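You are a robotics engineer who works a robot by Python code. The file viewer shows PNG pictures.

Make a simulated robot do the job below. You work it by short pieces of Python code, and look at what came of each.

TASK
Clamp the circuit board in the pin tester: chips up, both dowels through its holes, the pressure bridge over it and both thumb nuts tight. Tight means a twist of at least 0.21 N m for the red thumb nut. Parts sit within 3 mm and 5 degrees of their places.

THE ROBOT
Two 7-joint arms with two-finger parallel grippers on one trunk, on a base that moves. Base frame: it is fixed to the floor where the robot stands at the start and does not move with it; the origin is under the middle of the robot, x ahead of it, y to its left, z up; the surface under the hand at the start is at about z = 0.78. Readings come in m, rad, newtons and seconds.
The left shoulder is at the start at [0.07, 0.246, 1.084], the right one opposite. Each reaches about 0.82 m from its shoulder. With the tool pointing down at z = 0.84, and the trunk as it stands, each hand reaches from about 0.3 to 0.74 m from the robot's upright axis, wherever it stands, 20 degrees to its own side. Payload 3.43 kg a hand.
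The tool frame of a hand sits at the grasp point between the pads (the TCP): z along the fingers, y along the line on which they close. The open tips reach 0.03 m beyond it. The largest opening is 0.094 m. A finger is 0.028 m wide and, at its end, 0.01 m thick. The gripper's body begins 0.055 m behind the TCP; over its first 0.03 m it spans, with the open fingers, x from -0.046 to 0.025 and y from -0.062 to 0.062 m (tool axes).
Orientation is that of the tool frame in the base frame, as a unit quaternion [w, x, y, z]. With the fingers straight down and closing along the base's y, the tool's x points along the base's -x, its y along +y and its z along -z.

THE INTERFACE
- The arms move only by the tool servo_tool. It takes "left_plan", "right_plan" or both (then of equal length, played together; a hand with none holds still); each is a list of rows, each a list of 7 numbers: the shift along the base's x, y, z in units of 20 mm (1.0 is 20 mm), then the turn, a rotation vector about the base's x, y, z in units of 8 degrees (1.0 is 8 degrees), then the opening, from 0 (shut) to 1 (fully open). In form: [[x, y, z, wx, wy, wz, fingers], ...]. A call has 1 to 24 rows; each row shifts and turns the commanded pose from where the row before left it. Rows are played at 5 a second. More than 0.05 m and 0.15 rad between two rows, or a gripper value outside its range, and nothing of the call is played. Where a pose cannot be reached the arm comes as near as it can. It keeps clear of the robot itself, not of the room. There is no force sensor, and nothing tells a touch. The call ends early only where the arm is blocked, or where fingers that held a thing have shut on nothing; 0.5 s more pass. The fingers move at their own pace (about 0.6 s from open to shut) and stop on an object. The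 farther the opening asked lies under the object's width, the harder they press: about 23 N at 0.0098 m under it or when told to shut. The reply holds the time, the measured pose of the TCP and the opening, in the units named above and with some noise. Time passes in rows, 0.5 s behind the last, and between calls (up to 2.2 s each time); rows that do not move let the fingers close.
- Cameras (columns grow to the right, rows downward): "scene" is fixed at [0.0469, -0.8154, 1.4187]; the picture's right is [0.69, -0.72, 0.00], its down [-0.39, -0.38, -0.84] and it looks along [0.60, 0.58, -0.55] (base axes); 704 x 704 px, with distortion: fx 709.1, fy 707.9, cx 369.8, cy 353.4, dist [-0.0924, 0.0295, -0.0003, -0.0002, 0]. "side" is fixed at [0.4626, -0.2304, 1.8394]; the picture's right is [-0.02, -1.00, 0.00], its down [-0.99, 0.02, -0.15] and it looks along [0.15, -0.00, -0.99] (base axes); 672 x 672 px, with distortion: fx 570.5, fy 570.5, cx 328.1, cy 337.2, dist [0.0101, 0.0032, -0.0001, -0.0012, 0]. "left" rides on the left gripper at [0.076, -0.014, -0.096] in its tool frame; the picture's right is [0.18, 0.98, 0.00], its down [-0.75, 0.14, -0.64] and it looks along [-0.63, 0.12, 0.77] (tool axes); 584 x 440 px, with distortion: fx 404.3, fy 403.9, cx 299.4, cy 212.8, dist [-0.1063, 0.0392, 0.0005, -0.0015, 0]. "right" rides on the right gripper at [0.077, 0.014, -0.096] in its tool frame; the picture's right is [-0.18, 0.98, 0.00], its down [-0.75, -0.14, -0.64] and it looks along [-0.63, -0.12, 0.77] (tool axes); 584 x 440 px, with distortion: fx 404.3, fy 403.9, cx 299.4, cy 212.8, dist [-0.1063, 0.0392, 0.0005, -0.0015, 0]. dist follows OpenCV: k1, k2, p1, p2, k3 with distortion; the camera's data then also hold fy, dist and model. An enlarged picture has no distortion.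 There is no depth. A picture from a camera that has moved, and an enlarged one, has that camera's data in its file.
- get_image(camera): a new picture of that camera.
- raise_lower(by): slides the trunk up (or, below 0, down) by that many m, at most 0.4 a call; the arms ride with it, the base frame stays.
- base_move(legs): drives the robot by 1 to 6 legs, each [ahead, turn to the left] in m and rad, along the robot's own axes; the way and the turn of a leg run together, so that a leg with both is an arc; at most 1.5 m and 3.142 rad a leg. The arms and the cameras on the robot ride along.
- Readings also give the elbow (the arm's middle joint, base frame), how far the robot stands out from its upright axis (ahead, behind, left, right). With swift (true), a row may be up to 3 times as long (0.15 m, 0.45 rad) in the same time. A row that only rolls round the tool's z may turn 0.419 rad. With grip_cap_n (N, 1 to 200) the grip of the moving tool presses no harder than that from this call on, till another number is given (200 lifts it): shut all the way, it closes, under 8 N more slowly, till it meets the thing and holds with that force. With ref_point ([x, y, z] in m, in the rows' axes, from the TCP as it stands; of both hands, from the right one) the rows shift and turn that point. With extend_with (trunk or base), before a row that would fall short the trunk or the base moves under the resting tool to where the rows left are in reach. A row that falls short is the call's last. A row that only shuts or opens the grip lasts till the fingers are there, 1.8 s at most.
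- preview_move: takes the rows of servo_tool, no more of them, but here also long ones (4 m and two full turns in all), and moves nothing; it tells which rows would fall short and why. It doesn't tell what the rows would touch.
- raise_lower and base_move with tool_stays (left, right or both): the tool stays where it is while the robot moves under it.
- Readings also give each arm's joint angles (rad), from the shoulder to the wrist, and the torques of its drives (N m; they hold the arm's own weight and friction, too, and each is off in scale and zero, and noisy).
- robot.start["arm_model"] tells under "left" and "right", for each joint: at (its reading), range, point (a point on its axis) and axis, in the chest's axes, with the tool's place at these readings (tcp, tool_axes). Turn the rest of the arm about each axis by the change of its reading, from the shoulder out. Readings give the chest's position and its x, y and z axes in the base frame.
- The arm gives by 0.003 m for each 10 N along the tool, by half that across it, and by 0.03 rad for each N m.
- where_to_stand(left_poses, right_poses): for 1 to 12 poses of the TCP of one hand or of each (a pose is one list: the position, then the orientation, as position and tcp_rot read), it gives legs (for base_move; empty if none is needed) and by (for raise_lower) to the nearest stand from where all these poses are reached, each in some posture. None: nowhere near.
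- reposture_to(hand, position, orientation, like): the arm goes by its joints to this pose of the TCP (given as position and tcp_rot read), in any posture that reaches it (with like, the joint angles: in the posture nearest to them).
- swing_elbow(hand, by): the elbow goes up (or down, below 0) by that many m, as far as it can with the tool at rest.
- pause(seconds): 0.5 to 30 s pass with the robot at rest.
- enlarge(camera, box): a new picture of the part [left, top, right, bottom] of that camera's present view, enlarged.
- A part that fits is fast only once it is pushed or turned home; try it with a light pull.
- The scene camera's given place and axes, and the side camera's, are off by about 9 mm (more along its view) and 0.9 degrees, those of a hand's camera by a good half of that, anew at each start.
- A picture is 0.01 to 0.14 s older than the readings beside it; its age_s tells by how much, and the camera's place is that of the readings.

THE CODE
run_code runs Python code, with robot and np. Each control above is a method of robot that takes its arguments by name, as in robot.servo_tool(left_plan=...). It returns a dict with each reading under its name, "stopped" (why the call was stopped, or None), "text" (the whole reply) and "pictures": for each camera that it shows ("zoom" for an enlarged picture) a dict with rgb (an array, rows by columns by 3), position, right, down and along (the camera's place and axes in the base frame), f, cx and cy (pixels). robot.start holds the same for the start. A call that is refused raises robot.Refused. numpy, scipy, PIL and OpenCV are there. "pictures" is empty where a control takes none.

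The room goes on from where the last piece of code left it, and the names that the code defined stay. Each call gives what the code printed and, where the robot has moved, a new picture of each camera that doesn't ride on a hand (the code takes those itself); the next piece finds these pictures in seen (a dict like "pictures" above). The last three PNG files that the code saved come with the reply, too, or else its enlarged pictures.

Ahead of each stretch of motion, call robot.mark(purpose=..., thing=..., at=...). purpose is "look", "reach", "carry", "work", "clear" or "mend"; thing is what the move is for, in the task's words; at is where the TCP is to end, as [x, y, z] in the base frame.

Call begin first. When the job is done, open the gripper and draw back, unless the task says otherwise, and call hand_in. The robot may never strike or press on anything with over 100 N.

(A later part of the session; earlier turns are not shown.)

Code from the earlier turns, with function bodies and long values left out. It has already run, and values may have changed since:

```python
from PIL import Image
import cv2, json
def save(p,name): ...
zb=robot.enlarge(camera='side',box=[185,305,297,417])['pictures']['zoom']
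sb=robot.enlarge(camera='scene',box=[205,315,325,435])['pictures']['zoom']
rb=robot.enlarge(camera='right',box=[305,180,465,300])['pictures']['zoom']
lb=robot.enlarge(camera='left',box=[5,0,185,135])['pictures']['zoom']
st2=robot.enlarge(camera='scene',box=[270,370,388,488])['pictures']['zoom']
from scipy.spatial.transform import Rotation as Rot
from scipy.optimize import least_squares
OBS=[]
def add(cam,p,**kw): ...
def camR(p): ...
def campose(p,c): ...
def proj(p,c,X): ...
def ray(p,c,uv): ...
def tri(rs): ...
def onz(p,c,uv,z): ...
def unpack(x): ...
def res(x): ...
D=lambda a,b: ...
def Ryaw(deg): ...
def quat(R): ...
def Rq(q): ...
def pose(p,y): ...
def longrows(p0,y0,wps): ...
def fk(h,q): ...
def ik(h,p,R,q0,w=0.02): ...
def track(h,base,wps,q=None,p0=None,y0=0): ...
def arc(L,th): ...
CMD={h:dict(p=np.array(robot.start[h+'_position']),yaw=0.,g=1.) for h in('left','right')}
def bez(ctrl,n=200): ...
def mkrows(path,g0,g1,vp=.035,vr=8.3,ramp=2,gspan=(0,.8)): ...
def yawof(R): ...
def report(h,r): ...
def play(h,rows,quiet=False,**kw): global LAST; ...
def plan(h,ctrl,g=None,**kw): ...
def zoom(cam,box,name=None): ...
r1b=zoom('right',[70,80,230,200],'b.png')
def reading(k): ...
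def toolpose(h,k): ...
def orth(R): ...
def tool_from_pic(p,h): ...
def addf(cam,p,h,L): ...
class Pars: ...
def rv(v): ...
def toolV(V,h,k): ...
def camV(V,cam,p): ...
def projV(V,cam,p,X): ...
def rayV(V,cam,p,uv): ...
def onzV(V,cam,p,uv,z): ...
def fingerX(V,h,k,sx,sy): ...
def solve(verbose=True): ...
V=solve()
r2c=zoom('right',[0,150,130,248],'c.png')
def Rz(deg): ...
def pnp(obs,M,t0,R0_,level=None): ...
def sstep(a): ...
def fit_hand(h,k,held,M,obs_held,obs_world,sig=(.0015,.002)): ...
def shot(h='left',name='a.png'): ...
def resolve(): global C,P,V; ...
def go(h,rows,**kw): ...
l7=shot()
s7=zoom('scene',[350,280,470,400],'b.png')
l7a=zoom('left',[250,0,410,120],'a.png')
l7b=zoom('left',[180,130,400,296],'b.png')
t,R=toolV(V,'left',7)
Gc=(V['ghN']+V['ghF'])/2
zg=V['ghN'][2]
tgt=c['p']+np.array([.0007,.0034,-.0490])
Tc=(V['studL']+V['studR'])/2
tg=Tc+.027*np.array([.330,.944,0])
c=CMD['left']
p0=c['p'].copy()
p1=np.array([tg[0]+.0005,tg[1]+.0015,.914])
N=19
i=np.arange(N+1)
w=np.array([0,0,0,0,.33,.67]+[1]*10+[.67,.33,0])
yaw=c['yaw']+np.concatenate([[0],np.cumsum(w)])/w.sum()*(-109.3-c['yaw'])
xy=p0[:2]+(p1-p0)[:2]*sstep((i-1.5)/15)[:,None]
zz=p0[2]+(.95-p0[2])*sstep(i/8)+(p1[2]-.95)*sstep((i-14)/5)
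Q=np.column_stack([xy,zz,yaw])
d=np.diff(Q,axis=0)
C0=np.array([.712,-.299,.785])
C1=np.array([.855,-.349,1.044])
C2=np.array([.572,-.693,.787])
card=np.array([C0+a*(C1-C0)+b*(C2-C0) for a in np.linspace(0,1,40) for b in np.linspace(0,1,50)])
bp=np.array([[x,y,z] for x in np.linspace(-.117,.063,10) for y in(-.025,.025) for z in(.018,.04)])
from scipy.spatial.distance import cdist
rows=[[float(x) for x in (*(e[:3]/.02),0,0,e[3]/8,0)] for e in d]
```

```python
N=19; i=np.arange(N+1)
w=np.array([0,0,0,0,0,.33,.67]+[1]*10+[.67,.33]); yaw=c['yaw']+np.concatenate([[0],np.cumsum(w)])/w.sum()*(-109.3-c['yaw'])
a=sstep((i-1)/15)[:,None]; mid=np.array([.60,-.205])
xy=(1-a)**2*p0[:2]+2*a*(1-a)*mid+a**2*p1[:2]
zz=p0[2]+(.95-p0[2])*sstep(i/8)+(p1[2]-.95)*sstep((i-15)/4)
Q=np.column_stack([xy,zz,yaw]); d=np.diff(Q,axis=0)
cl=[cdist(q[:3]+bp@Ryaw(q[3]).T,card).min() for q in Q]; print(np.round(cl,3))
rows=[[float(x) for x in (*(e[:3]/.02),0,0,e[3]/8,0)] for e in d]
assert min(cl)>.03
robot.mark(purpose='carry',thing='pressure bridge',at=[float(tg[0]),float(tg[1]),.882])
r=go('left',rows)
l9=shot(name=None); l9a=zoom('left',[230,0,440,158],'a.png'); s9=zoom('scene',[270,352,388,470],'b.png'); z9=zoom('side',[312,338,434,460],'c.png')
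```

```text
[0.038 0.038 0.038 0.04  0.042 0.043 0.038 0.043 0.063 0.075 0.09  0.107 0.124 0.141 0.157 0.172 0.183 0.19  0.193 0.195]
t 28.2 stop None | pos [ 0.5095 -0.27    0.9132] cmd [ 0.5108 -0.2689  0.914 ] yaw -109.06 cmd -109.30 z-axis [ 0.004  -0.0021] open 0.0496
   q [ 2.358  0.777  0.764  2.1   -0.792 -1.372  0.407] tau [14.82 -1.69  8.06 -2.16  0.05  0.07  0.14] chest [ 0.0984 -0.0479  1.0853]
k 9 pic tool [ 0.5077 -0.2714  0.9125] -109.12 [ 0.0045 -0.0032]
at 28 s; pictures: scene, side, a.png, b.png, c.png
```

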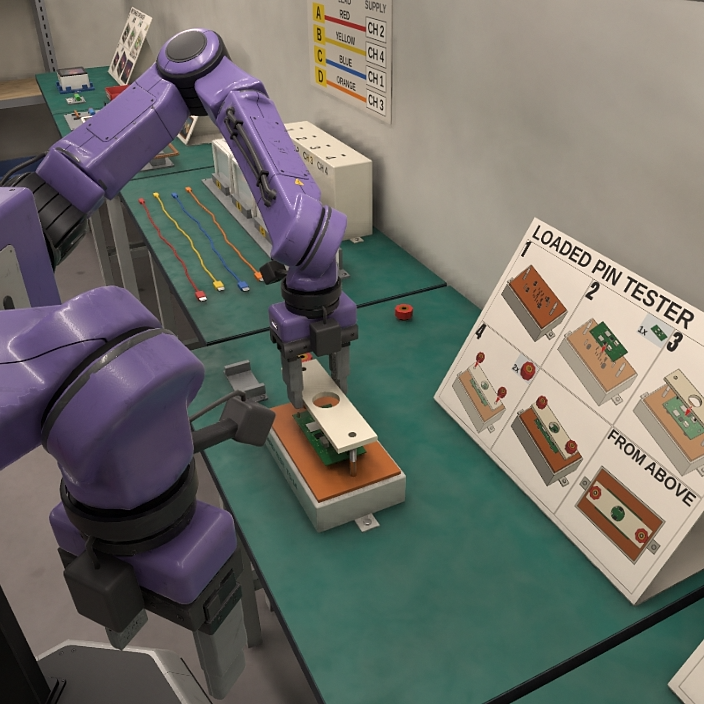

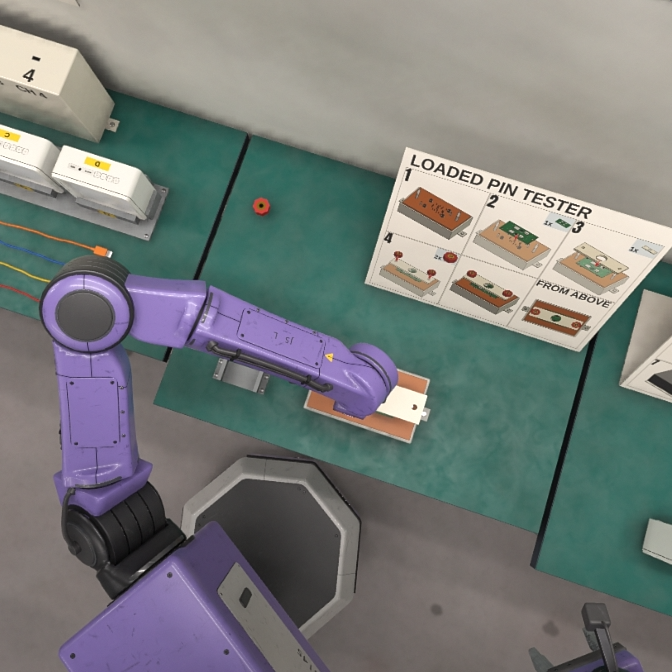

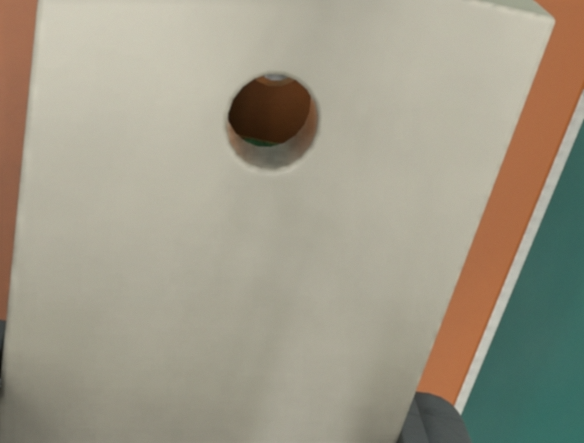

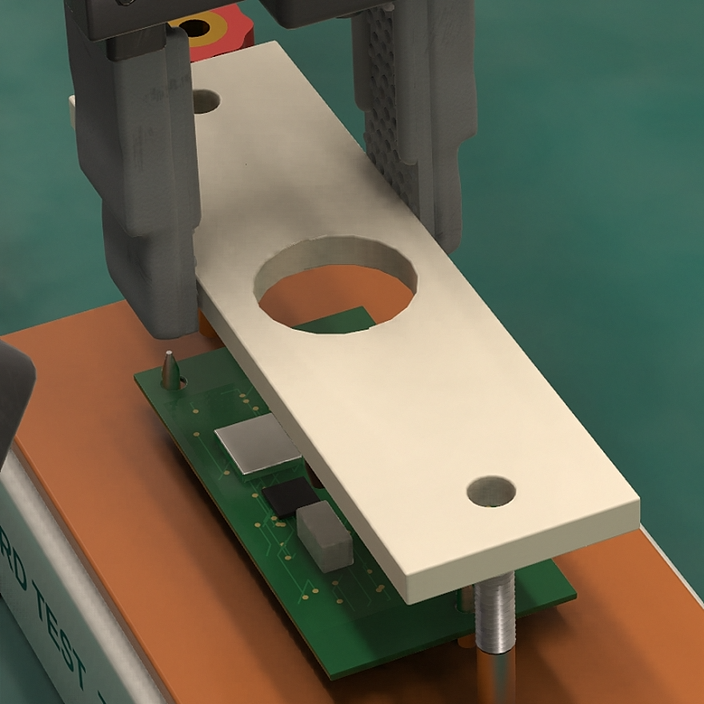

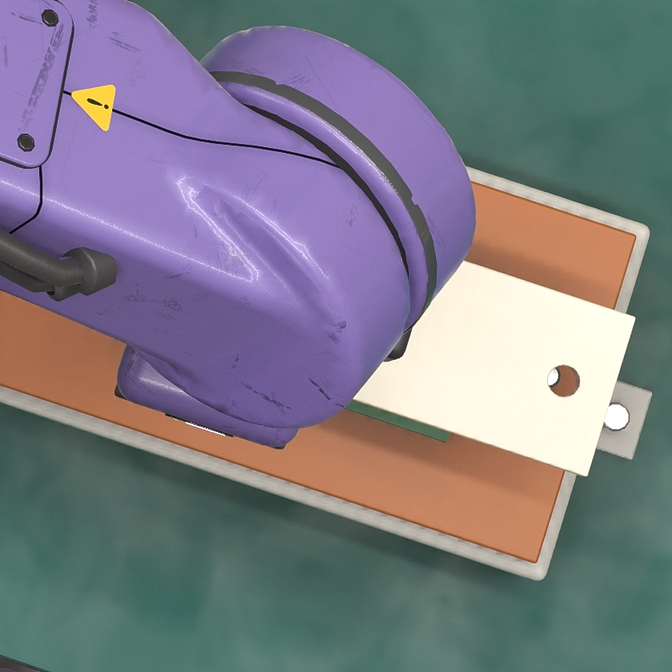

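```python
GM=dict(gFL=[.09,.025,0],gFR=[.09,-.025,0],gNL=[-.09,.025,0],gNR=[-.09,-.025,0],ghF=[.075,0,0],ghN=[-.075,0,0],gC=[0,0,0]); GM={k:np.array(v) for k,v in GM.items()}
ob=[('scene',s9,'gFL',(640,498)),('scene',s9,'gFR',(408,574)),('scene',s9,'gNL',(276,40)),('scene',s9,'gNR',(69,99)),('scene',s9,'ghF',(491.5,491.5)),('scene',s9,'gC',(335.3,283.5)),
    ('side',z9,'gFL',(635.5,317)),('side',z9,'gFR',(587,476.5)),('side',z9,'ghF',(563.5,381))]
tb,Rb=pnp(ob,GM,Tc+[0,0,.018],Rz(-109.3))
print(tb,Rot.from_matrix(Rb).as_euler('zyx',degrees=True),Rb[:,2])
print(tb+Rb@GM['ghN']-V['studL'],tb+Rb@GM['ghF']-V['studR'])
print(projV(V,'side',z9,V['pFR']),projV(V,'side',z9,V['pNR']),projV(V,'side',z9,V['boltR']),projV(V,'scene',s9,V['dowL']))
print(projV(V,'left',l9a,tb+Rb@GM['ghN']),projV(V,'left',l9a,tb+Rb@GM['gNL']),projV(V,'left',l9a,V['studL']))
```

```text
res [ 1.6 -0.8 -1.3  0.9  0.3  0.7 -0.8 -1.   0.2 -0.6  0.5  0.8  0.1  0.  -0.3  0.4 -0.3 -0.2] sd [0.0001 0.0001 0.0002 0.0022 0.0049 0.0011]
[ 0.4992 -0.2978  0.8967] [-109.3213    0.0024   -0.3147] [0.     0.0055 1.    ]
[-0.0021 -0.002   0.0188] [-0.0022 -0.002   0.0196]
[635.5806 235.6868] [536.0518 561.19  ] [615.5438 416.0943] [169.2646 352.3074]
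[277.9862 131.9344] [565.7652  25.9897] [283.3528  59.9539]
at 28 s; pictures: none, as the robot has not moved
```

```python
def mm(dx=0,dy=0,dz=0,yaw=0,g=0,rx=0,ry=0): return [dx/20,dy/20,dz/20,rx/8,ry/8,yaw/8,float(g)]
r=go('left',[mm(1.3,1.1,-2),mm(.8,.7,-3),mm(0,0,-4),mm(0,0,-3.5),mm(0,0,-2.5)])
l10=shot(name=None); l10a=zoom('left',[230,0,440,158],'a.png'); s10=zoom('scene',[270,362,388,480],'b.png'); z10=zoom('side',[312,338,434,460],'c.png')
```

```text
t 29.7 stop None | pos [ 0.5118 -0.2681  0.898 ] cmd [ 0.5129 -0.2671  0.899 ] yaw -108.96 cmd -109.30 z-axis [ 0.0023 -0.0033] open 0.0496
   q [ 2.335  0.782  0.745  2.107 -0.838 -1.337  0.401] tau [14.81 -0.93  7.91 -2.11 -0.03 -0.15  0.05] chest [ 0.0985 -0.0478  1.0853]
k 10 pic tool [ 0.5098 -0.2678  0.8985] -108.98 [ 0.0007 -0.0028]
at 30 s; pictures: scene, side, a.png, b.png, c.png
```

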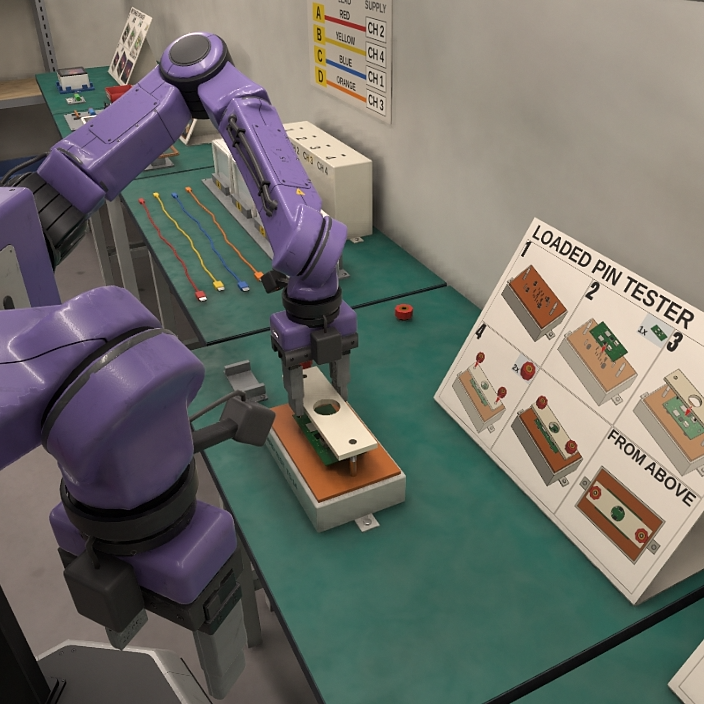

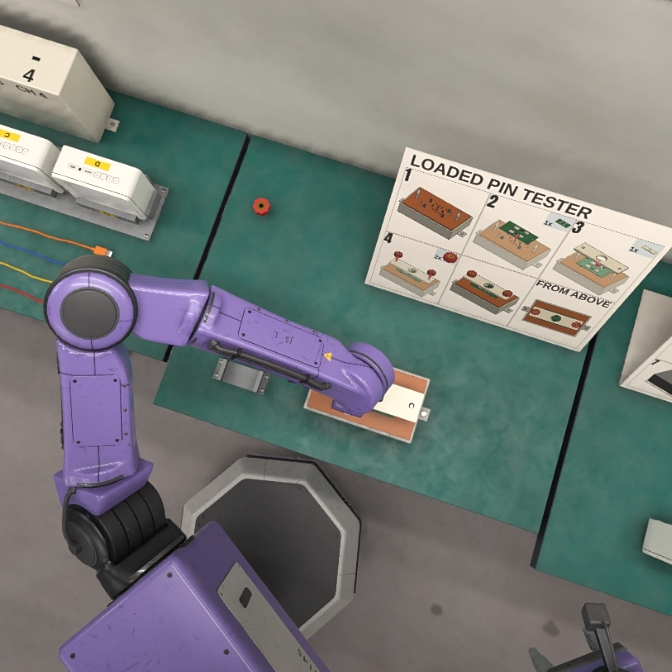

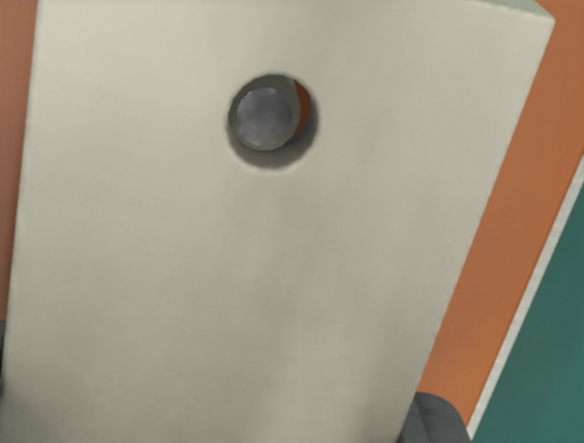

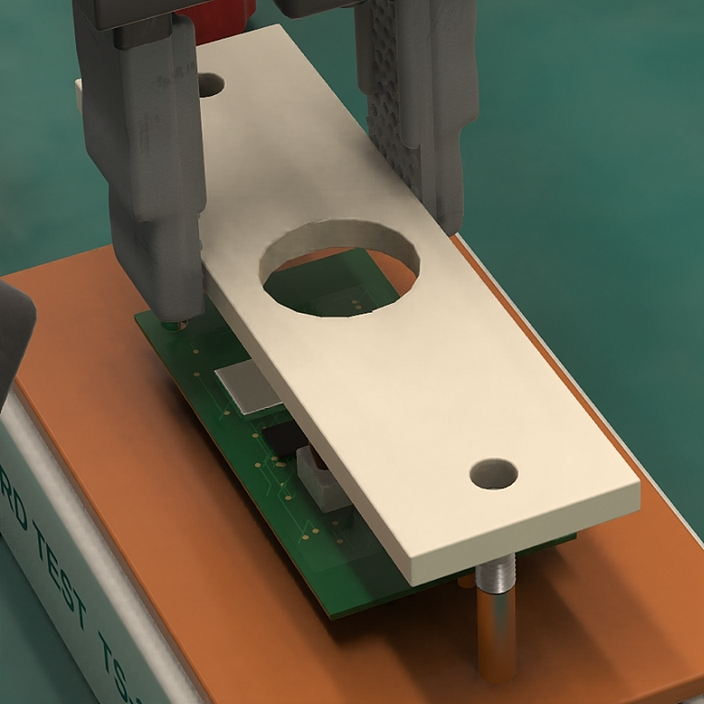

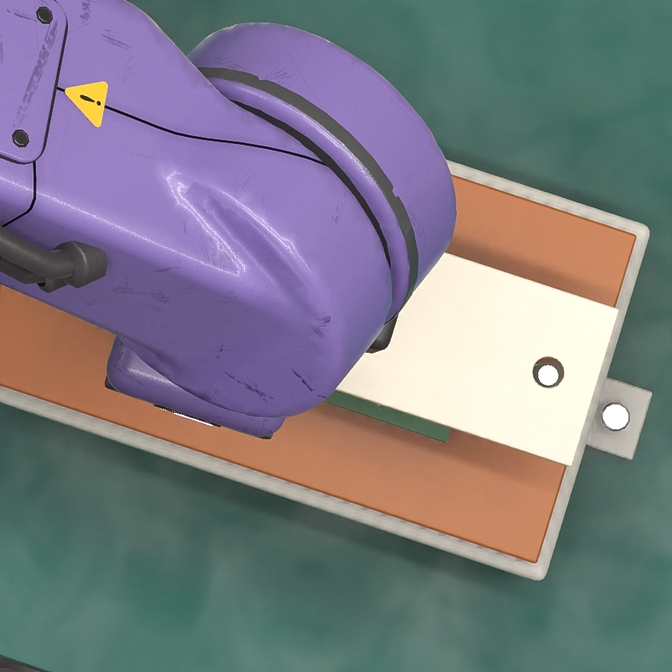

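```python
add('left',l10a,studL=(263,118))
r=go('left',[mm(-.4,.1,-3),mm(-.1,0,-5),mm(0,0,-4.5),mm(0,0,-3),mm(0,0,-1.5)])
l11=shot(name=None); l11a=zoom('left',[230,0,440,158],'a.png'); s11=zoom('scene',[270,370,388,488],'b.png'); z11=zoom('side',[312,338,434,460],'c.png')
for n in GM: print(n,projV(V,'scene',s11,np.array([Tc[0],Tc[1],.8644])+Rz(-109.3)@GM[n]))
```

```text
t 31.3 stop None | pos [ 0.5115 -0.2684  0.8808] cmd [ 0.5124 -0.267   0.882 ] yaw -109.38 cmd -109.30 z-axis [0.0016 0.0012] open 0.0496
   q [ 2.285  0.778  0.745  2.103 -0.892 -1.307  0.403] tau [14.43 -0.86  8.4  -1.98  0.11  0.01  0.03] chest [ 0.0984 -0.0478  1.0851]
k 11 pic tool [ 0.5099 -0.2683  0.8812] -109.46 [ 0.0006 -0.0029]
gFL [641.455  507.6312]
gFR [412.6477 585.74  ]
gNL [283.7796  41.4441]
gNR [80.2862 99.3087]
ghF [495.3338 500.7172]
ghN [208.0646 104.6176]
gC [342.6841 290.2369]
at 31 s; pictures: scene, side, a.png, b.png, c.png
```

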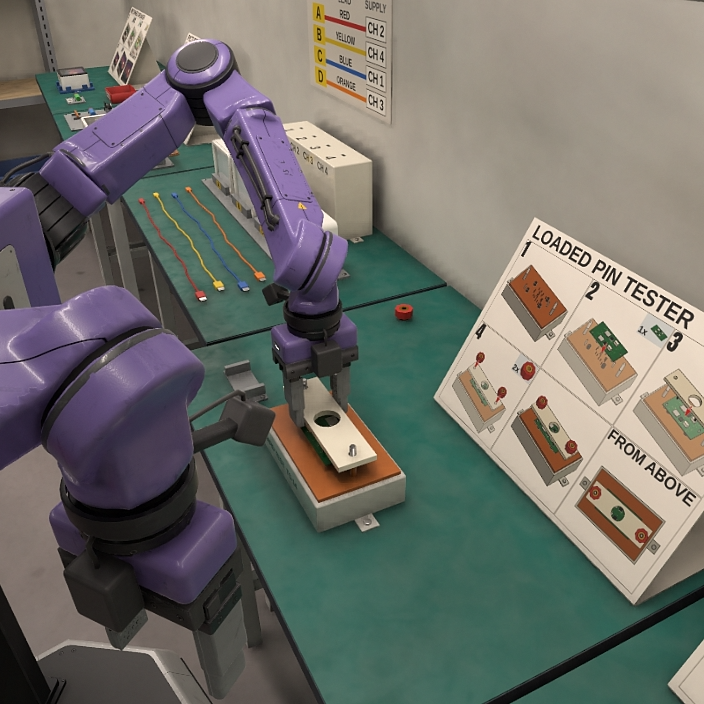

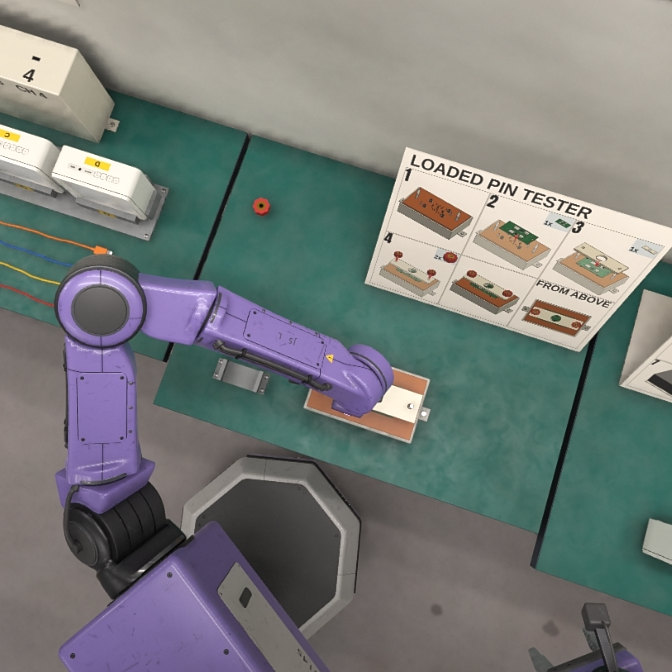

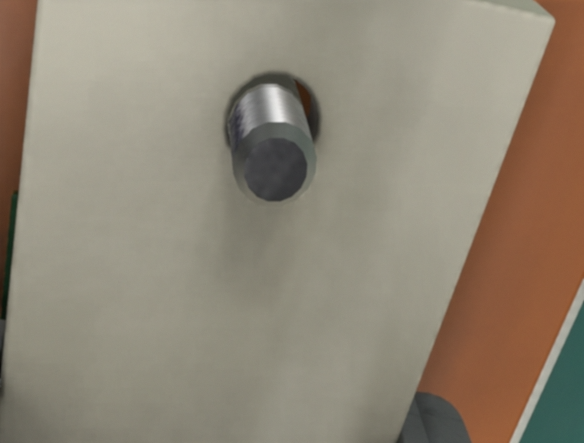

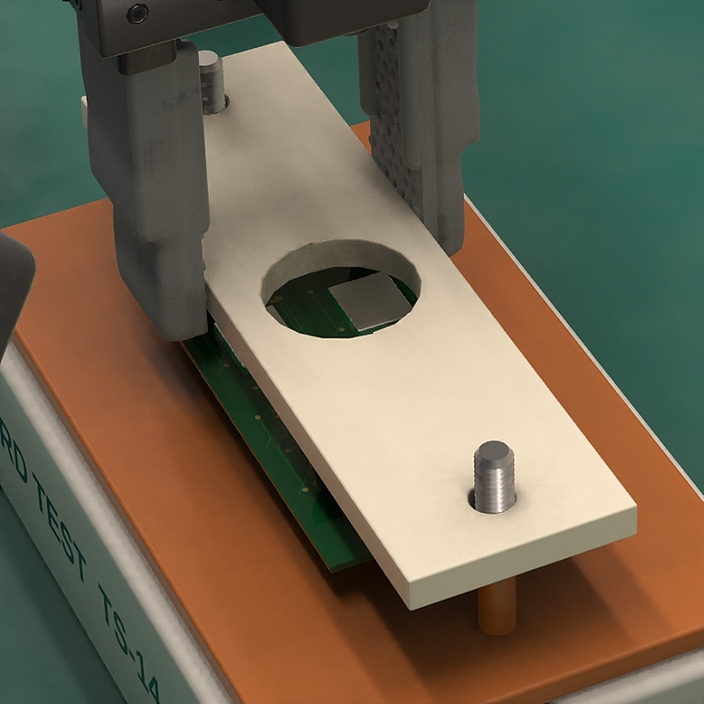

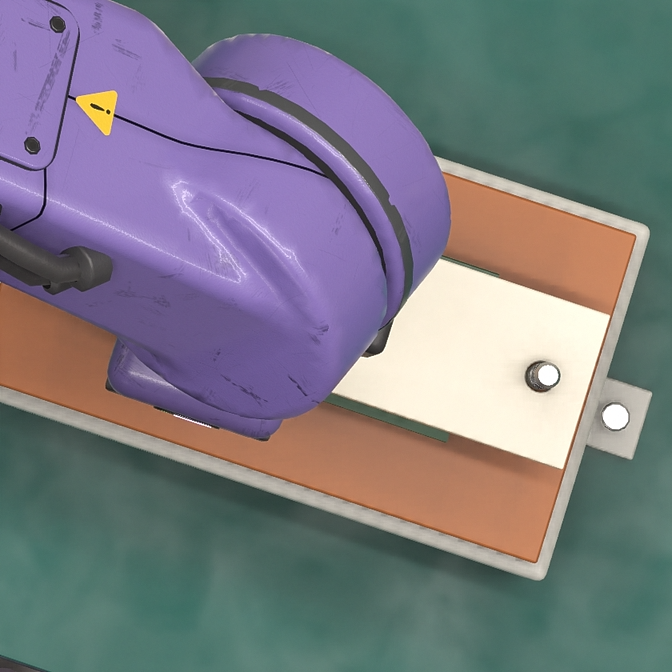

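```python
add('left',l11a,studL=(275,169))
zn2=zoom('side',[206,150,318,262],'a.png')
def top_outline(p,thr=None,near=None):
    a=p['rgb'].astype(float); a=cv2.GaussianBlur(a,(0,0),.8); red=(a[...,0]-a[...,1]>35)&(a[...,0]>1.7*a[...,1])
    if near is not None:
        yy,xx=np.mgrid[:a.shape[0],:a.shape[1]]; red&=np.hypot(xx-near[0],yy-near[1])<near[2]
    hi=np.percentile(a[...,0][red],85)
    m=(red&(a[...,0]>(thr or .86)*hi)).astype(np.uint8)
    cs,_=cv2.findContours(m,cv2.RETR_EXTERNAL,cv2.CHAIN_APPROX_NONE); return max(cs,key=cv2.contourArea)[:,0].astype(float)
def fit_nut(cam,p,z,**kw):
    X=np.array([onzV(V,cam,p,uv+.5,z) for uv in top_outline(p,**kw)])[:,:2]
    def f(x):
        d=X-x[:2]; th=np.arctan2(d[:,1],d[:,0]); return (np.hypot(*d.T)-x[2]-x[3]*np.cos(8*th)-x[4]*np.sin(8*th))*1e3
    s=least_squares(f,[*X.mean(0),.015,0,0],loss='soft_l1',f_scale=.2,x_scale=.001); x=s.x
    print('centre',x[:2],'r %.4f amp %.4f lobe at %.1f deg rms %.2f'%(x[2],np.hypot(x[3],x[4]),np.degrees(np.arctan2(x[4],x[3]))/8,s.fun.std())); return x
resolve()
zn=V['nut1'][2]
for cam,p in [('right',r2c),('right',r1b),('side',zb),('side',zn2),('right',rb)]: fit_nut(cam,p,zn)
print('bore',np.linalg.norm(onzV(V,'side',zb,(400,111),zn)-onzV(V,'side',zb,(427.5,111),zn)),'insert',np.linalg.norm(onzV(V,'side',zb,(385,111),zn)-onzV(V,'side',zb,(443,111),zn)))
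t,d=rayV(V,'scene',sb,(571,245)); h=-d[:2]/np.linalg.norm(d[:2])
for rr,dz in [(0,0),(.015,0),(.015,.012),(.015,.015),(.015,.016),(.009,.02),(.009,.021),(.009,.022)]: print(rr,dz,projV(V,'scene',sb,V['nut1']+[*(h*rr),-dz]))
im=Image.fromarray(sb['rgb']).crop((490,190,660,350)).resize((850,800),Image.BICUBIC); Image.fromarray((255*(np.array(im)/255.)**.55).astype(np.uint8)).save('b.png')
```

```text
cost 53.29479202307467 389 187
side [ 0.0002  0.0053 -0.0068 -0.0075 -0.0052 -0.0001] [0.0028 0.0027 0.0016 0.0026 0.0027 0.0013]
scene [-0.0042  0.0029 -0.0127 -0.0007 -0.0004  0.0033] [0.0013 0.0012 0.0016 0.0011 0.0013 0.0012]
left [-0.     -0.0003 -0.0035  0.0032  0.0082 -0.004 ] [0.0003 0.0005 0.0006 0.0019 0.0016 0.0013]
('d', 'left', 0) [ 0.0001 -0.0002 -0.0003  0.0002  0.0001  0.    ] 
('d', 'left', 6) [ 0.0002 -0.     -0.0008 -0.0001 -0.0001  0.0013] 
('d', 'left', 7) [-0.0007 -0.0007 -0.0004 -0.0003  0.0002  0.0001] 
('d', 'left', 8) [-0. -0. -0.  0.  0. -0.] 
('d', 'left', 9) [ 0.  0.  0.  0. -0.  0.] 
('d', 'left', 10) [ 0.001  -0.001   0.0003 -0.     -0.0001 -0.0003] 
('d', 'left', 11) [ 0.0004 -0.0008  0.0003  0.     -0.     -0.0001] 
fing [ 0.0139  0.0008  0.03   -0.    ] 
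gC [ 0.7464 -0.2455  0.8008] 
ghF [ 0.8198 -0.2612  0.8008] 
ghN [ 0.673  -0.2298  0.8008] 
nut1 [ 0.6356 -0.0908  0.7996] 
nut2 [ 0.8641 -0.1041  0.7996] 
studL [ 0.5258 -0.2246  0.8771] [0.0003 0.0003 0.0007]
studR [ 0.4763 -0.3662  0.8772] 
left 6 1 -1 [-0.7376  0.5408]
left 6 -1 -1 [-0.8527 -1.6223]
left 6 1 1 [ 0.7719 -0.4925]
left 6 -1 1 [-0.8068  0.1568]
centre [ 0.6355 -0.0907] r 0.0150 amp 0.0008 lobe at 7.4 deg rms 0.04
centre [ 0.6357 -0.0908] r 0.0151 amp 0.0008 lobe at 7.4 deg rms 0.05
centre [ 0.6354 -0.0908] r 0.0148 amp 0.0007 lobe at 7.5 deg rms 0.09
centre [ 0.864  -0.1042] r 0.0148 amp 0.0007 lobe at 2.8 deg rms 0.09
centre [ 0.8643 -0.104 ] r 0.0145 amp 0.0007 lobe at 2.4 deg rms 0.21
bore 0.008525238480052655 insert 0.017980489381785203
0 0 [570.9342 245.1446]
0.015 0 [572.9616 275.6526]
0.015 0.012 [575.3947 312.243 ]
0.015 0.015 [575.9985 321.3234]
0.015 0.016 [576.1993 324.3443]
0.009 0.02 [576.1746 323.9657]
0.009 0.021 [576.374  326.9646]
0.009 0.022 [576.5733 329.9607]
at 31 s; pictures: a.png, b.png
```

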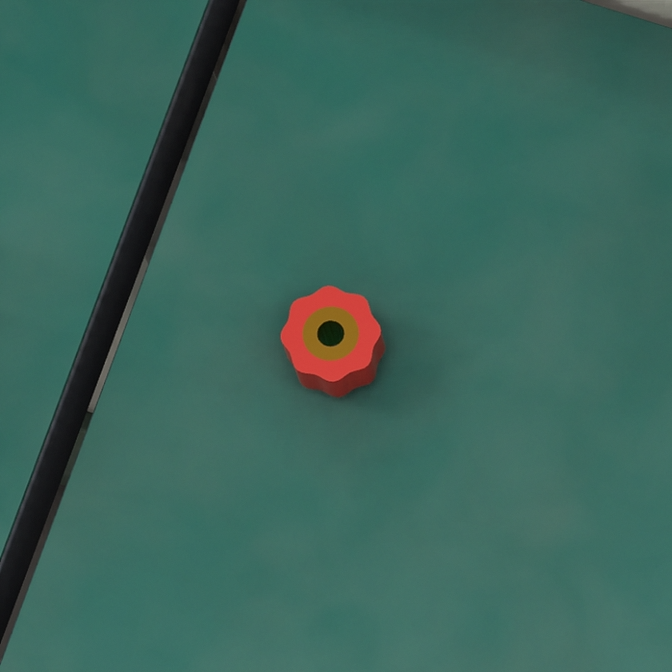

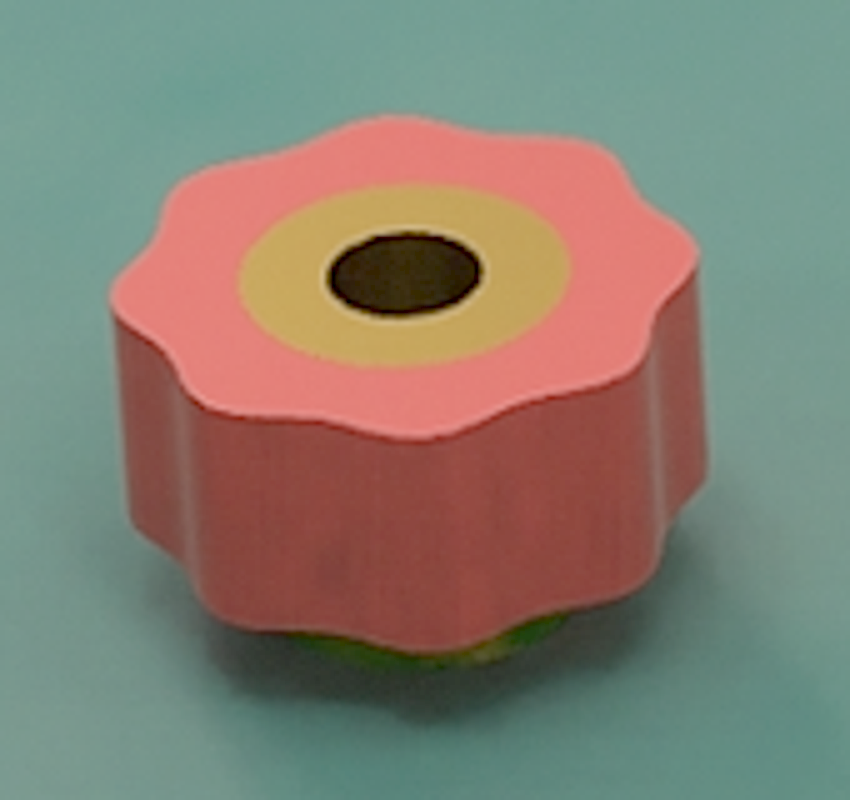

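```python
c=CMD['left']; n1=V['nut1']; off=np.array([.0015,.002,0])
e=n1+off
rows=[mm(g=.68)]+mkrows(bez([[*c['p'],c['yaw']],[c['p'][0],c['p'][1],.95,c['yaw']],[c['p'][0],c['p'][1],.98,c['yaw']],[e[0],e[1],.96,-60.1],[e[0],e[1],.848,-60.1]]),.68,.54,vp=.03,gspan=(.45,.85))
Q=np.cumsum(np.array(rows),0)[:,[0,1,2,5]]*[.02,.02,.02,8]+[*c['p'],c['yaw']]; print(Q)
robot.mark(purpose='reach',thing='first thumb nut',at=[float(n1[0]),float(n1[1]),.814])
r=go('left',rows)
l12=shot(name='a.png'); l12a=zoom('left',[230,60,390,180],'b.png'); s12=zoom('scene',[255,300,400,490],'c.png')
```

```text
[[   0.5124   -0.267     0.882  -109.3   ]
 [   0.5124   -0.267     0.8916 -109.2906]
 [   0.5131   -0.2659    0.9108 -109.0074]
 [   0.5196   -0.2566    0.9367 -106.4317]
 [   0.534    -0.2361    0.9502 -100.766 ]
 [   0.5504   -0.2127    0.9531  -94.2998]
 [   0.5668   -0.1892    0.9505  -87.8161]
 [   0.5829   -0.1662    0.9438  -81.4803]
 [   0.5983   -0.1442    0.9334  -75.4002]
 [   0.6126   -0.1237    0.9192  -69.7439]
 [   0.625    -0.106     0.9003  -64.8464]
 [   0.6339   -0.0933    0.8761  -61.3573]
 [   0.6367   -0.0893    0.8576  -60.2401]
 [   0.6371   -0.0888    0.848   -60.1   ]]
t 34.7 stop None | pos [ 0.6374 -0.0892  0.8471] cmd [ 0.6371 -0.0888  0.848 ] yaw -60.10 cmd -60.10 z-axis [-0.0027 -0.0007] open 0.0505
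   q [ 2.56   1.833  0.524  2.211 -1.119 -2.014  1.019] tau [ 7.49 -8.19  8.32  2.34 -0.08  0.03  0.  ] chest [ 0.0985 -0.0475  1.0854]
k 12 pic tool [ 0.6354 -0.0893  0.8487] -60.10 [-0.0021 -0.0014]
at 35 s; pictures: scene, side, a.png, b.png, c.png
```

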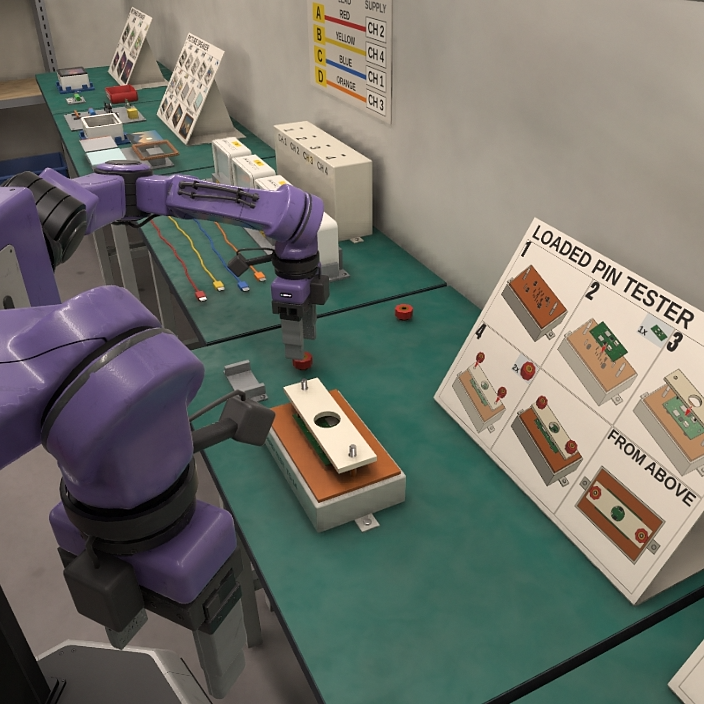

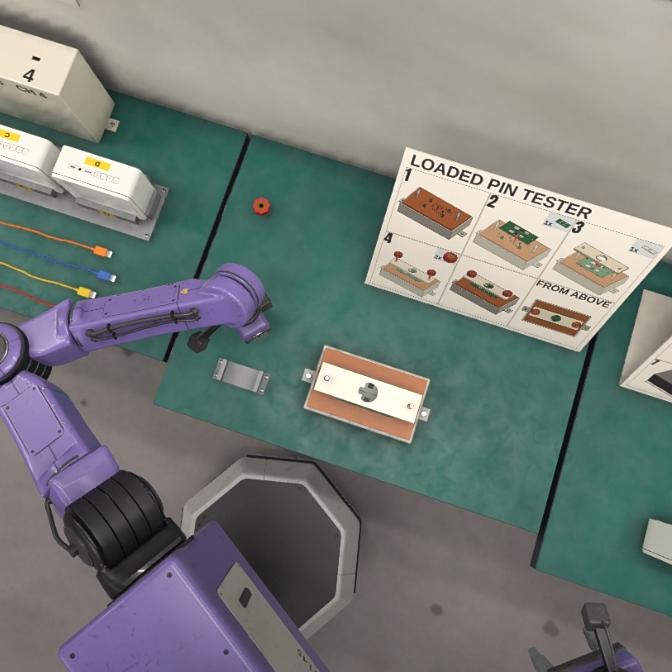

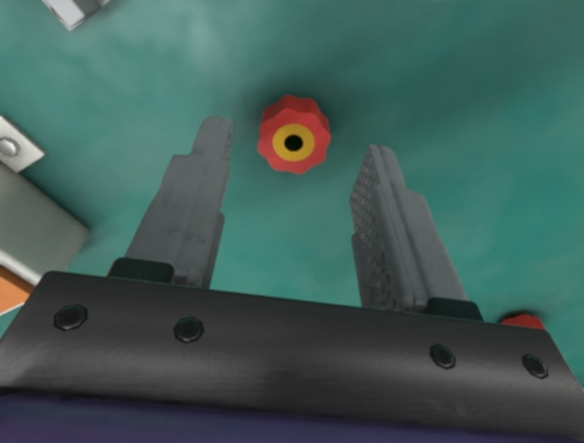

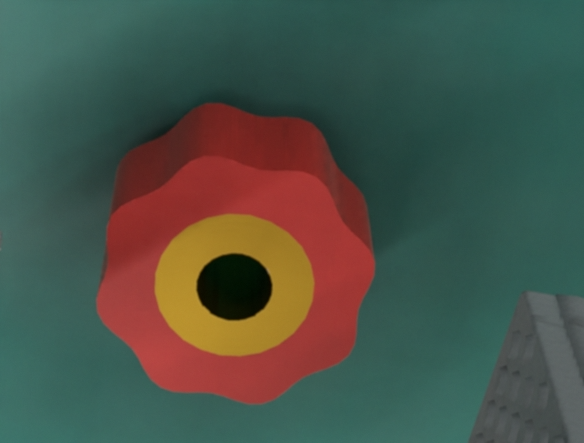

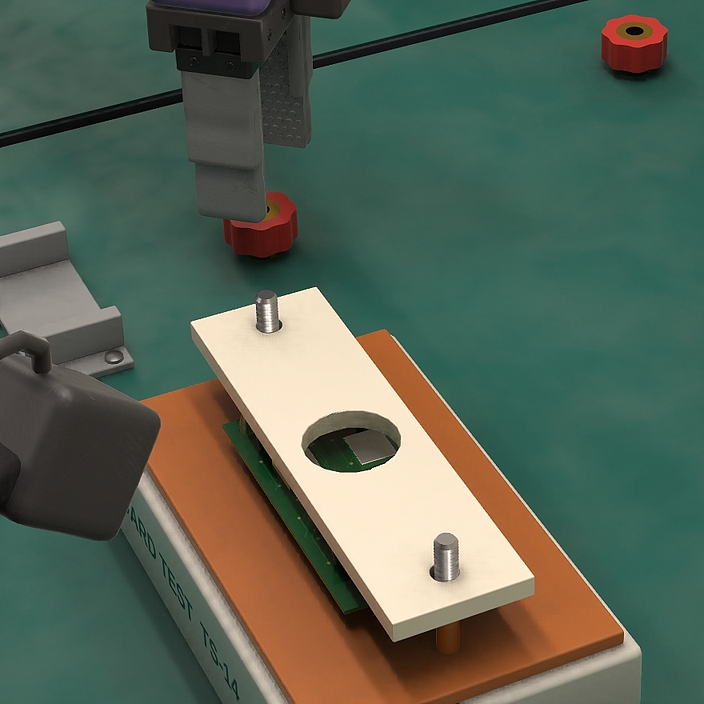

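```python
from scipy.ndimage import map_coordinates,gaussian_filter1d
def fit_ring(cam,p,c0,r0=.009,win=.0022,ch=lambda a:a[...,1]/(a[...,0]+5),ang=None,it=3):
    img=cv2.GaussianBlur(ch(p['rgb'].astype(float)),(0,0),.7); c=np.array(c0,float); r=r0
    th=np.linspace(0,2*np.pi,96,endpoint=False) if ang is None else ang
    for k in range(it):
        rr=np.linspace(r-win,r+win,81); u=np.stack([np.cos(th),np.sin(th),0*th],1)
        uv=projV(V,cam,p,c+rr[None,:,None]*u[:,None,:])-.5
        pr=map_coordinates(img,[uv[...,1],uv[...,0]],order=1,mode='nearest'); g=-gaussian_filter1d(pr,1.5,axis=1,order=1)
        j=g.argmax(1); X=c+rr[j][:,None]*u; ok=g.max(1)>.4*np.percentile(g.max(1),70)
        s=least_squares(lambda x:(np.hypot(*(X[ok,:2]-x[:2]).T)-x[2])*1e3,[*c[:2],r],loss='cauchy',f_scale=.15,x_scale=.001)
        c[:2]=s.x[:2]; r=s.x[2]; win=max(win*.6,.001)
    return c,r,np.median(np.abs(s.fun))
for cam,p in [('right',r2c),('right',r1b),('side',zb),('scene',sb),('left',lb),('left',l12a)]: c_,r_,e_=fit_ring(cam,p,V['nut1']); print(cam,c_*1e3,r_*1e3,e_)
add('left',l12a,nut1=projV(V,'left',l12a,c_)); add('left',l12,boltL=(9,146))
addf('left',l12a,'left',[(1,1,(525,290))]); addf('scene',s12,'left',[(-1,1,(307,149))])
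OBS.pop()
resolve()
t,R=toolV(V,'left',12); print(t,V['nut1']-t,(V['nut1']-t)@R)
ob=[('scene',s12,'gFL',(535,577)),('scene',s12,'gFR',(392,626)),('scene',s12,'gNL',(317,287)),('scene',s12,'gNR',(191,322))]
z12=zoom('side',[312,338,434,460],'a.png')
```

```text
right [635.5587 -90.6936 799.5727] 8.934361618342827 0.02405123236066606
right [635.6915 -90.7149 799.5727] 8.980533426701019 0.02445219945875453
side [635.4635 -90.7256 799.5727] 9.048211682257886 0.02681475534254546
scene [635.6136 -90.7279 799.5727] 8.955533522364048 0.04488506363990209
left [635.7455 -90.7583 799.5727] 8.908086576336391 0.051708331704044576
left [635.7049 -91.2296 799.5727] 9.146270847984411 0.02325512212894218
cost 55.04655788779871 401 193
side [-0.      0.0049 -0.0068 -0.0079 -0.005  -0.0003] [0.0027 0.0027 0.0015 0.0026 0.0026 0.0013]
scene [-0.0039  0.0031 -0.0125 -0.0003 -0.0008  0.0034] [0.0012 0.0012 0.0015 0.0011 0.0013 0.0012]
left [-0.     -0.0003 -0.0037  0.0031  0.0081 -0.0041] [0.0003 0.0005 0.0006 0.0018 0.0016 0.0013]
('d', 'left', 0) [ 0.     -0.0003 -0.0003  0.0001  0.0001 -0.0001] 
('d', 'left', 6) [ 0.0002  0.     -0.0008 -0.0001 -0.0002  0.0014] 
('d', 'left', 7) [-0.0007 -0.0007 -0.0003 -0.0003  0.0003  0.0001] 
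('d', 'left', 8) [ 0. -0. -0. -0.  0. -0.] 
('d', 'left', 9) [-0. -0.  0.  0.  0.  0.] 
('d', 'left', 10) [ 0.001  -0.001   0.0003 -0.     -0.0001 -0.0003] 
('d', 'left', 11) [ 0.0004 -0.0008  0.0003  0.     -0.     -0.0001] 
('d', 'left', 12) [ 0.0001 -0.0001 -0.0006  0.      0.0001 -0.0001] 
fing [ 0.0139  0.0009  0.0301 -0.0001] 
gC [ 0.7462 -0.2455  0.8012] 
ghF [ 0.8196 -0.2611  0.8012] 
ghN [ 0.6729 -0.2297  0.8012] 
nut1 [ 0.6354 -0.0909  0.8001] 
nut2 [ 0.8638 -0.1042  0.8001] 
studL [ 0.5258 -0.2246  0.8774] [0.0003 0.0003 0.0007]
studR [ 0.4763 -0.3662  0.8774] 
left 6 1 -1 [-0.6482  0.5422]
left 6 -1 -1 [-0.7639 -1.533 ]
left 6 1 1 [ 1.1772 -0.361 ]
left 6 -1 1 [-0.5123  0.3486]
left 12 1 1 [-1.2475 -0.2265]
[ 0.6354 -0.0894  0.8481] [-0.0001 -0.0015 -0.048 ] [-0.0012 -0.0007  0.048 ]
at 35 s; pictures: a.png
```

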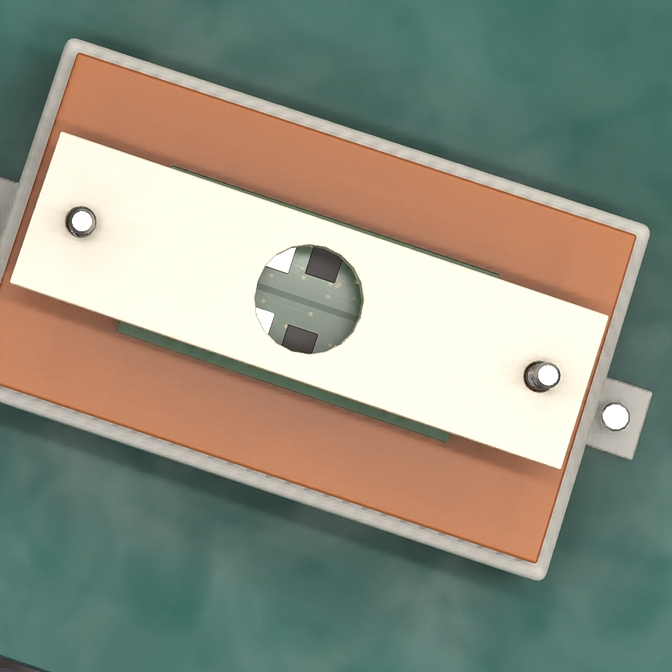

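```python
ob+=[('side',z12,'gFL',(608.5,316)),('side',z12,'gFR',(561,469)),('side',z12,'gNL',(61,131)),('side',z12,'gNR',(10,283))]
tb,Rb=pnp(ob,GM,Tc+[0,0,-.013],Rz(-109.3)); print('bridge',tb,tb-(V['studL']+V['studR'])/2,Rb[:,2]); ZB=tb[2]
r=go('left',[mm(-.1,-.8,-6,g=.52),mm(0,-.6,-11,g=.48),mm(0,-.1,-11,g=.45),mm(0,0,-6,g=.45),mm(g=0)])
l13=shot(name='a.png'); l13a=zoom('left',[215,120,375,240],'b.png')
t,R=toolV(V,'left',13)
c_,r_,e_=fit_ring('left',l13a,V['nut1']); print(c_,r_,e_,(c_-t)@R)
```

```text
res [ 0.4  0.4  0.8 -0.4 -0.1 -0.3 -0.7  0.4  0.4 -0.  -0.6  0.9  0.2  0.1 -0.5 -0.7] sd [0.0001 0.0001 0.0002 0.0037 0.0082 0.0013]
bridge [ 0.5014 -0.2949  0.8628] [ 0.0003  0.0005 -0.0146] [-0.0024  0.001   1.    ]
t 36.4 stop None | pos [ 0.6369 -0.0916  0.8136] cmd [ 0.637  -0.0903  0.814 ] yaw -60.10 cmd -60.10 z-axis [-0.0027 -0.0007] open 0.0308
   q [ 2.59   1.836  0.394  2.183 -1.243 -1.897  0.956] tau [ 7.34 -7.78  8.26  2.9   0.01  0.13  0.06] chest [ 0.0986 -0.0473  1.0851]
k 13 pic tool [ 0.6353 -0.0917  0.8136] -60.08 [-0.002  -0.0007]
[ 0.6346 -0.0908  0.8001] 0.009009507282825435 0.023491125577946095 [ 0.0011 -0.0001  0.0136]
at 36 s; pictures: scene, side, a.png, b.png
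```

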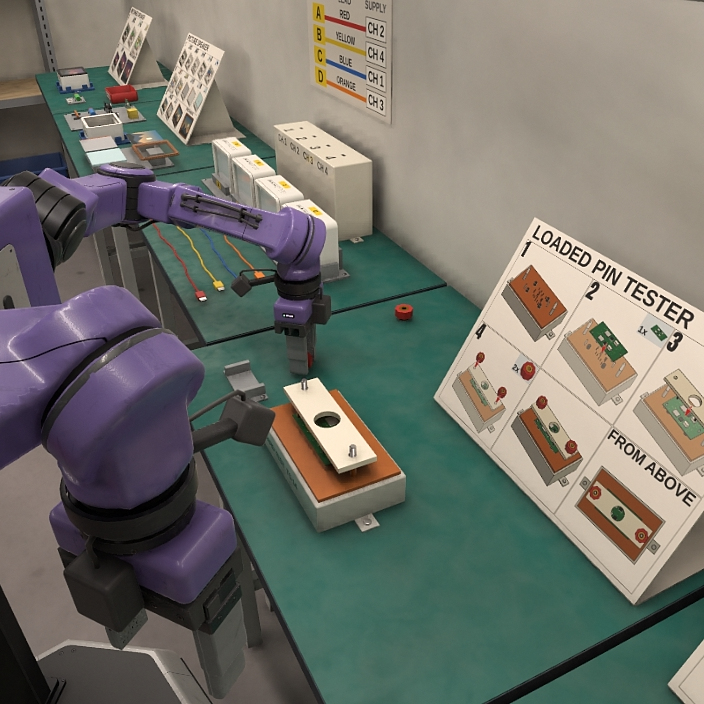

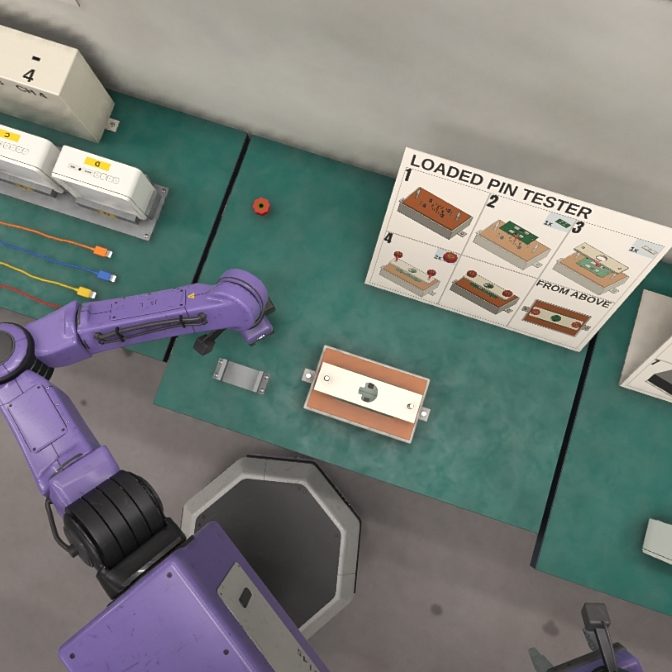

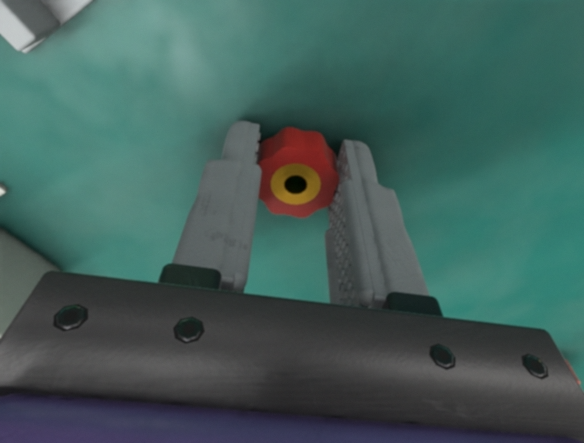

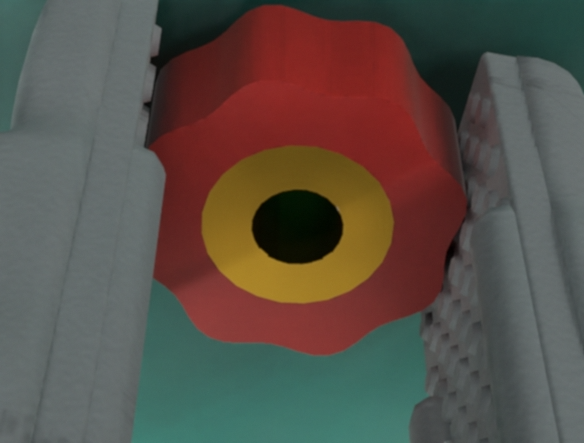

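```python
for n in GM: V['G'+n]=tb+Rb@GM[n]
c=CMD['left']; sL=V['studL']; Y0=28.
NH=np.array([.0009,0,.0139])
e=sL-Ryaw(Y0)@np.array([NH[0],0,0])+np.array([.002,.002,0])
rows=mkrows(bez([[*c['p'],c['yaw']],[c['p'][0],c['p'][1],.90,c['yaw']],[c['p'][0],c['p'][1],.96,c['yaw']+30],[e[0],e[1],.97,Y0],[e[0],e[1],.920,Y0]]),0,0,vp=.03)
Q=np.cumsum(np.array(rows),0)[:,[0,1,2,5]]*[.02,.02,.02,8]+[*c['p'],c['yaw']]; print(len(rows),Q[-6:])
robot.mark(purpose='carry',thing='first thumb nut',at=[float(sL[0]),float(sL[1]),.91])
r=go('left',rows); print([l for l in r['text'].split('\n') if 'allow' in l])
l14=shot(name='a.png'); l14a=zoom('left',[215,120,375,240]); l14b=zoom('left',[200,0,440,180],'b.png'); s14=zoom('scene',[250,310,368,428],'c.png')
```

```text
15 [[ 0.5753 -0.1653  0.9479 -0.7333]
 [ 0.5636 -0.1795  0.9488  7.0058]
 [ 0.5514 -0.1944  0.947  14.7449]
 [ 0.5384 -0.2102  0.9405 22.484 ]
 [ 0.5301 -0.2204  0.9289 27.2028]
 [ 0.5286 -0.2221  0.92   28.    ]]
t 37.9 stop stopped in row 5 (left hand): the held thing left the tool; the commanded pose is now the measured one | pos [ 0.6231 -0.1084  0.9088] cmd [ 0.5286 -0.2221  0.92  ] yaw -40.75 cmd 28.00 z-axis [0. 0.] open 0.0
   q [ 2.538  1.689  0.684  2.238 -0.89  -2.087  1.497] tau [ 8.36 -7.6   8.14  1.22  0.15  0.09  0.1 ] chest [ 0.0984 -0.0473  1.0851]
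time: 37.9
left_position: [0.6231, -0.1084, 0.9088]
left_tcp_rot: [0.0, 0.348, 0.937, 0.0]
left_opening: 0.0
left_joint angles: [2.538, 1.689, 0.684, 2.238, -0.89, -2.087, 1.497]
left_joint torques: [8.36, -7.6, 8.14, 1.22, 0.15, 0.09, 0.1]
left_elbow: [0.568, 0.2179, 1.0591]
right_position: [0.1436, -0.5405, 1.0352]
right_tcp_rot: [0.0, 0.987, 0.163, -0.002]
right_opening: 0.0691
right_joint angles: [2.958, 0.798, 0.387, 2.063, -0.365, -1.59, 3.012]
right_joint torques: [9.9, -5.59, 5.72, -5.56, 0.05, 0.1, -0.03]
right_elbow: [-0.1678, -0.4277, 1.2858]
left joints allow a turn about the tool's z of: [4.538, -1.396]
trunk travel left (down, up): [-0.665, 0.175]
robot x, y, heading: [0.1002, -0.0487, -0.899]
stands out: [0.477, 0.272, 0.606, 0.526]
chest position: [0.0984, -0.0473, 1.0851]
chest axes: [[0.6185, -0.7858, 0.0], [0.7858, 0.6185, 0.0001], [-0.0001, -0.0001, 1.0]]
stopped in row 5 (left hand): the held thing left the tool; the commanded pose is now the measured one
["left joints allow a turn about the tool's z of: [4.538, -1.396]"]
k 14 pic tool [ 0.6226 -0.1082  0.9085] -40.72 [ 0.0021 -0.0014]
at 38 s; pictures: scene, side, a.png, b.png, c.png
```

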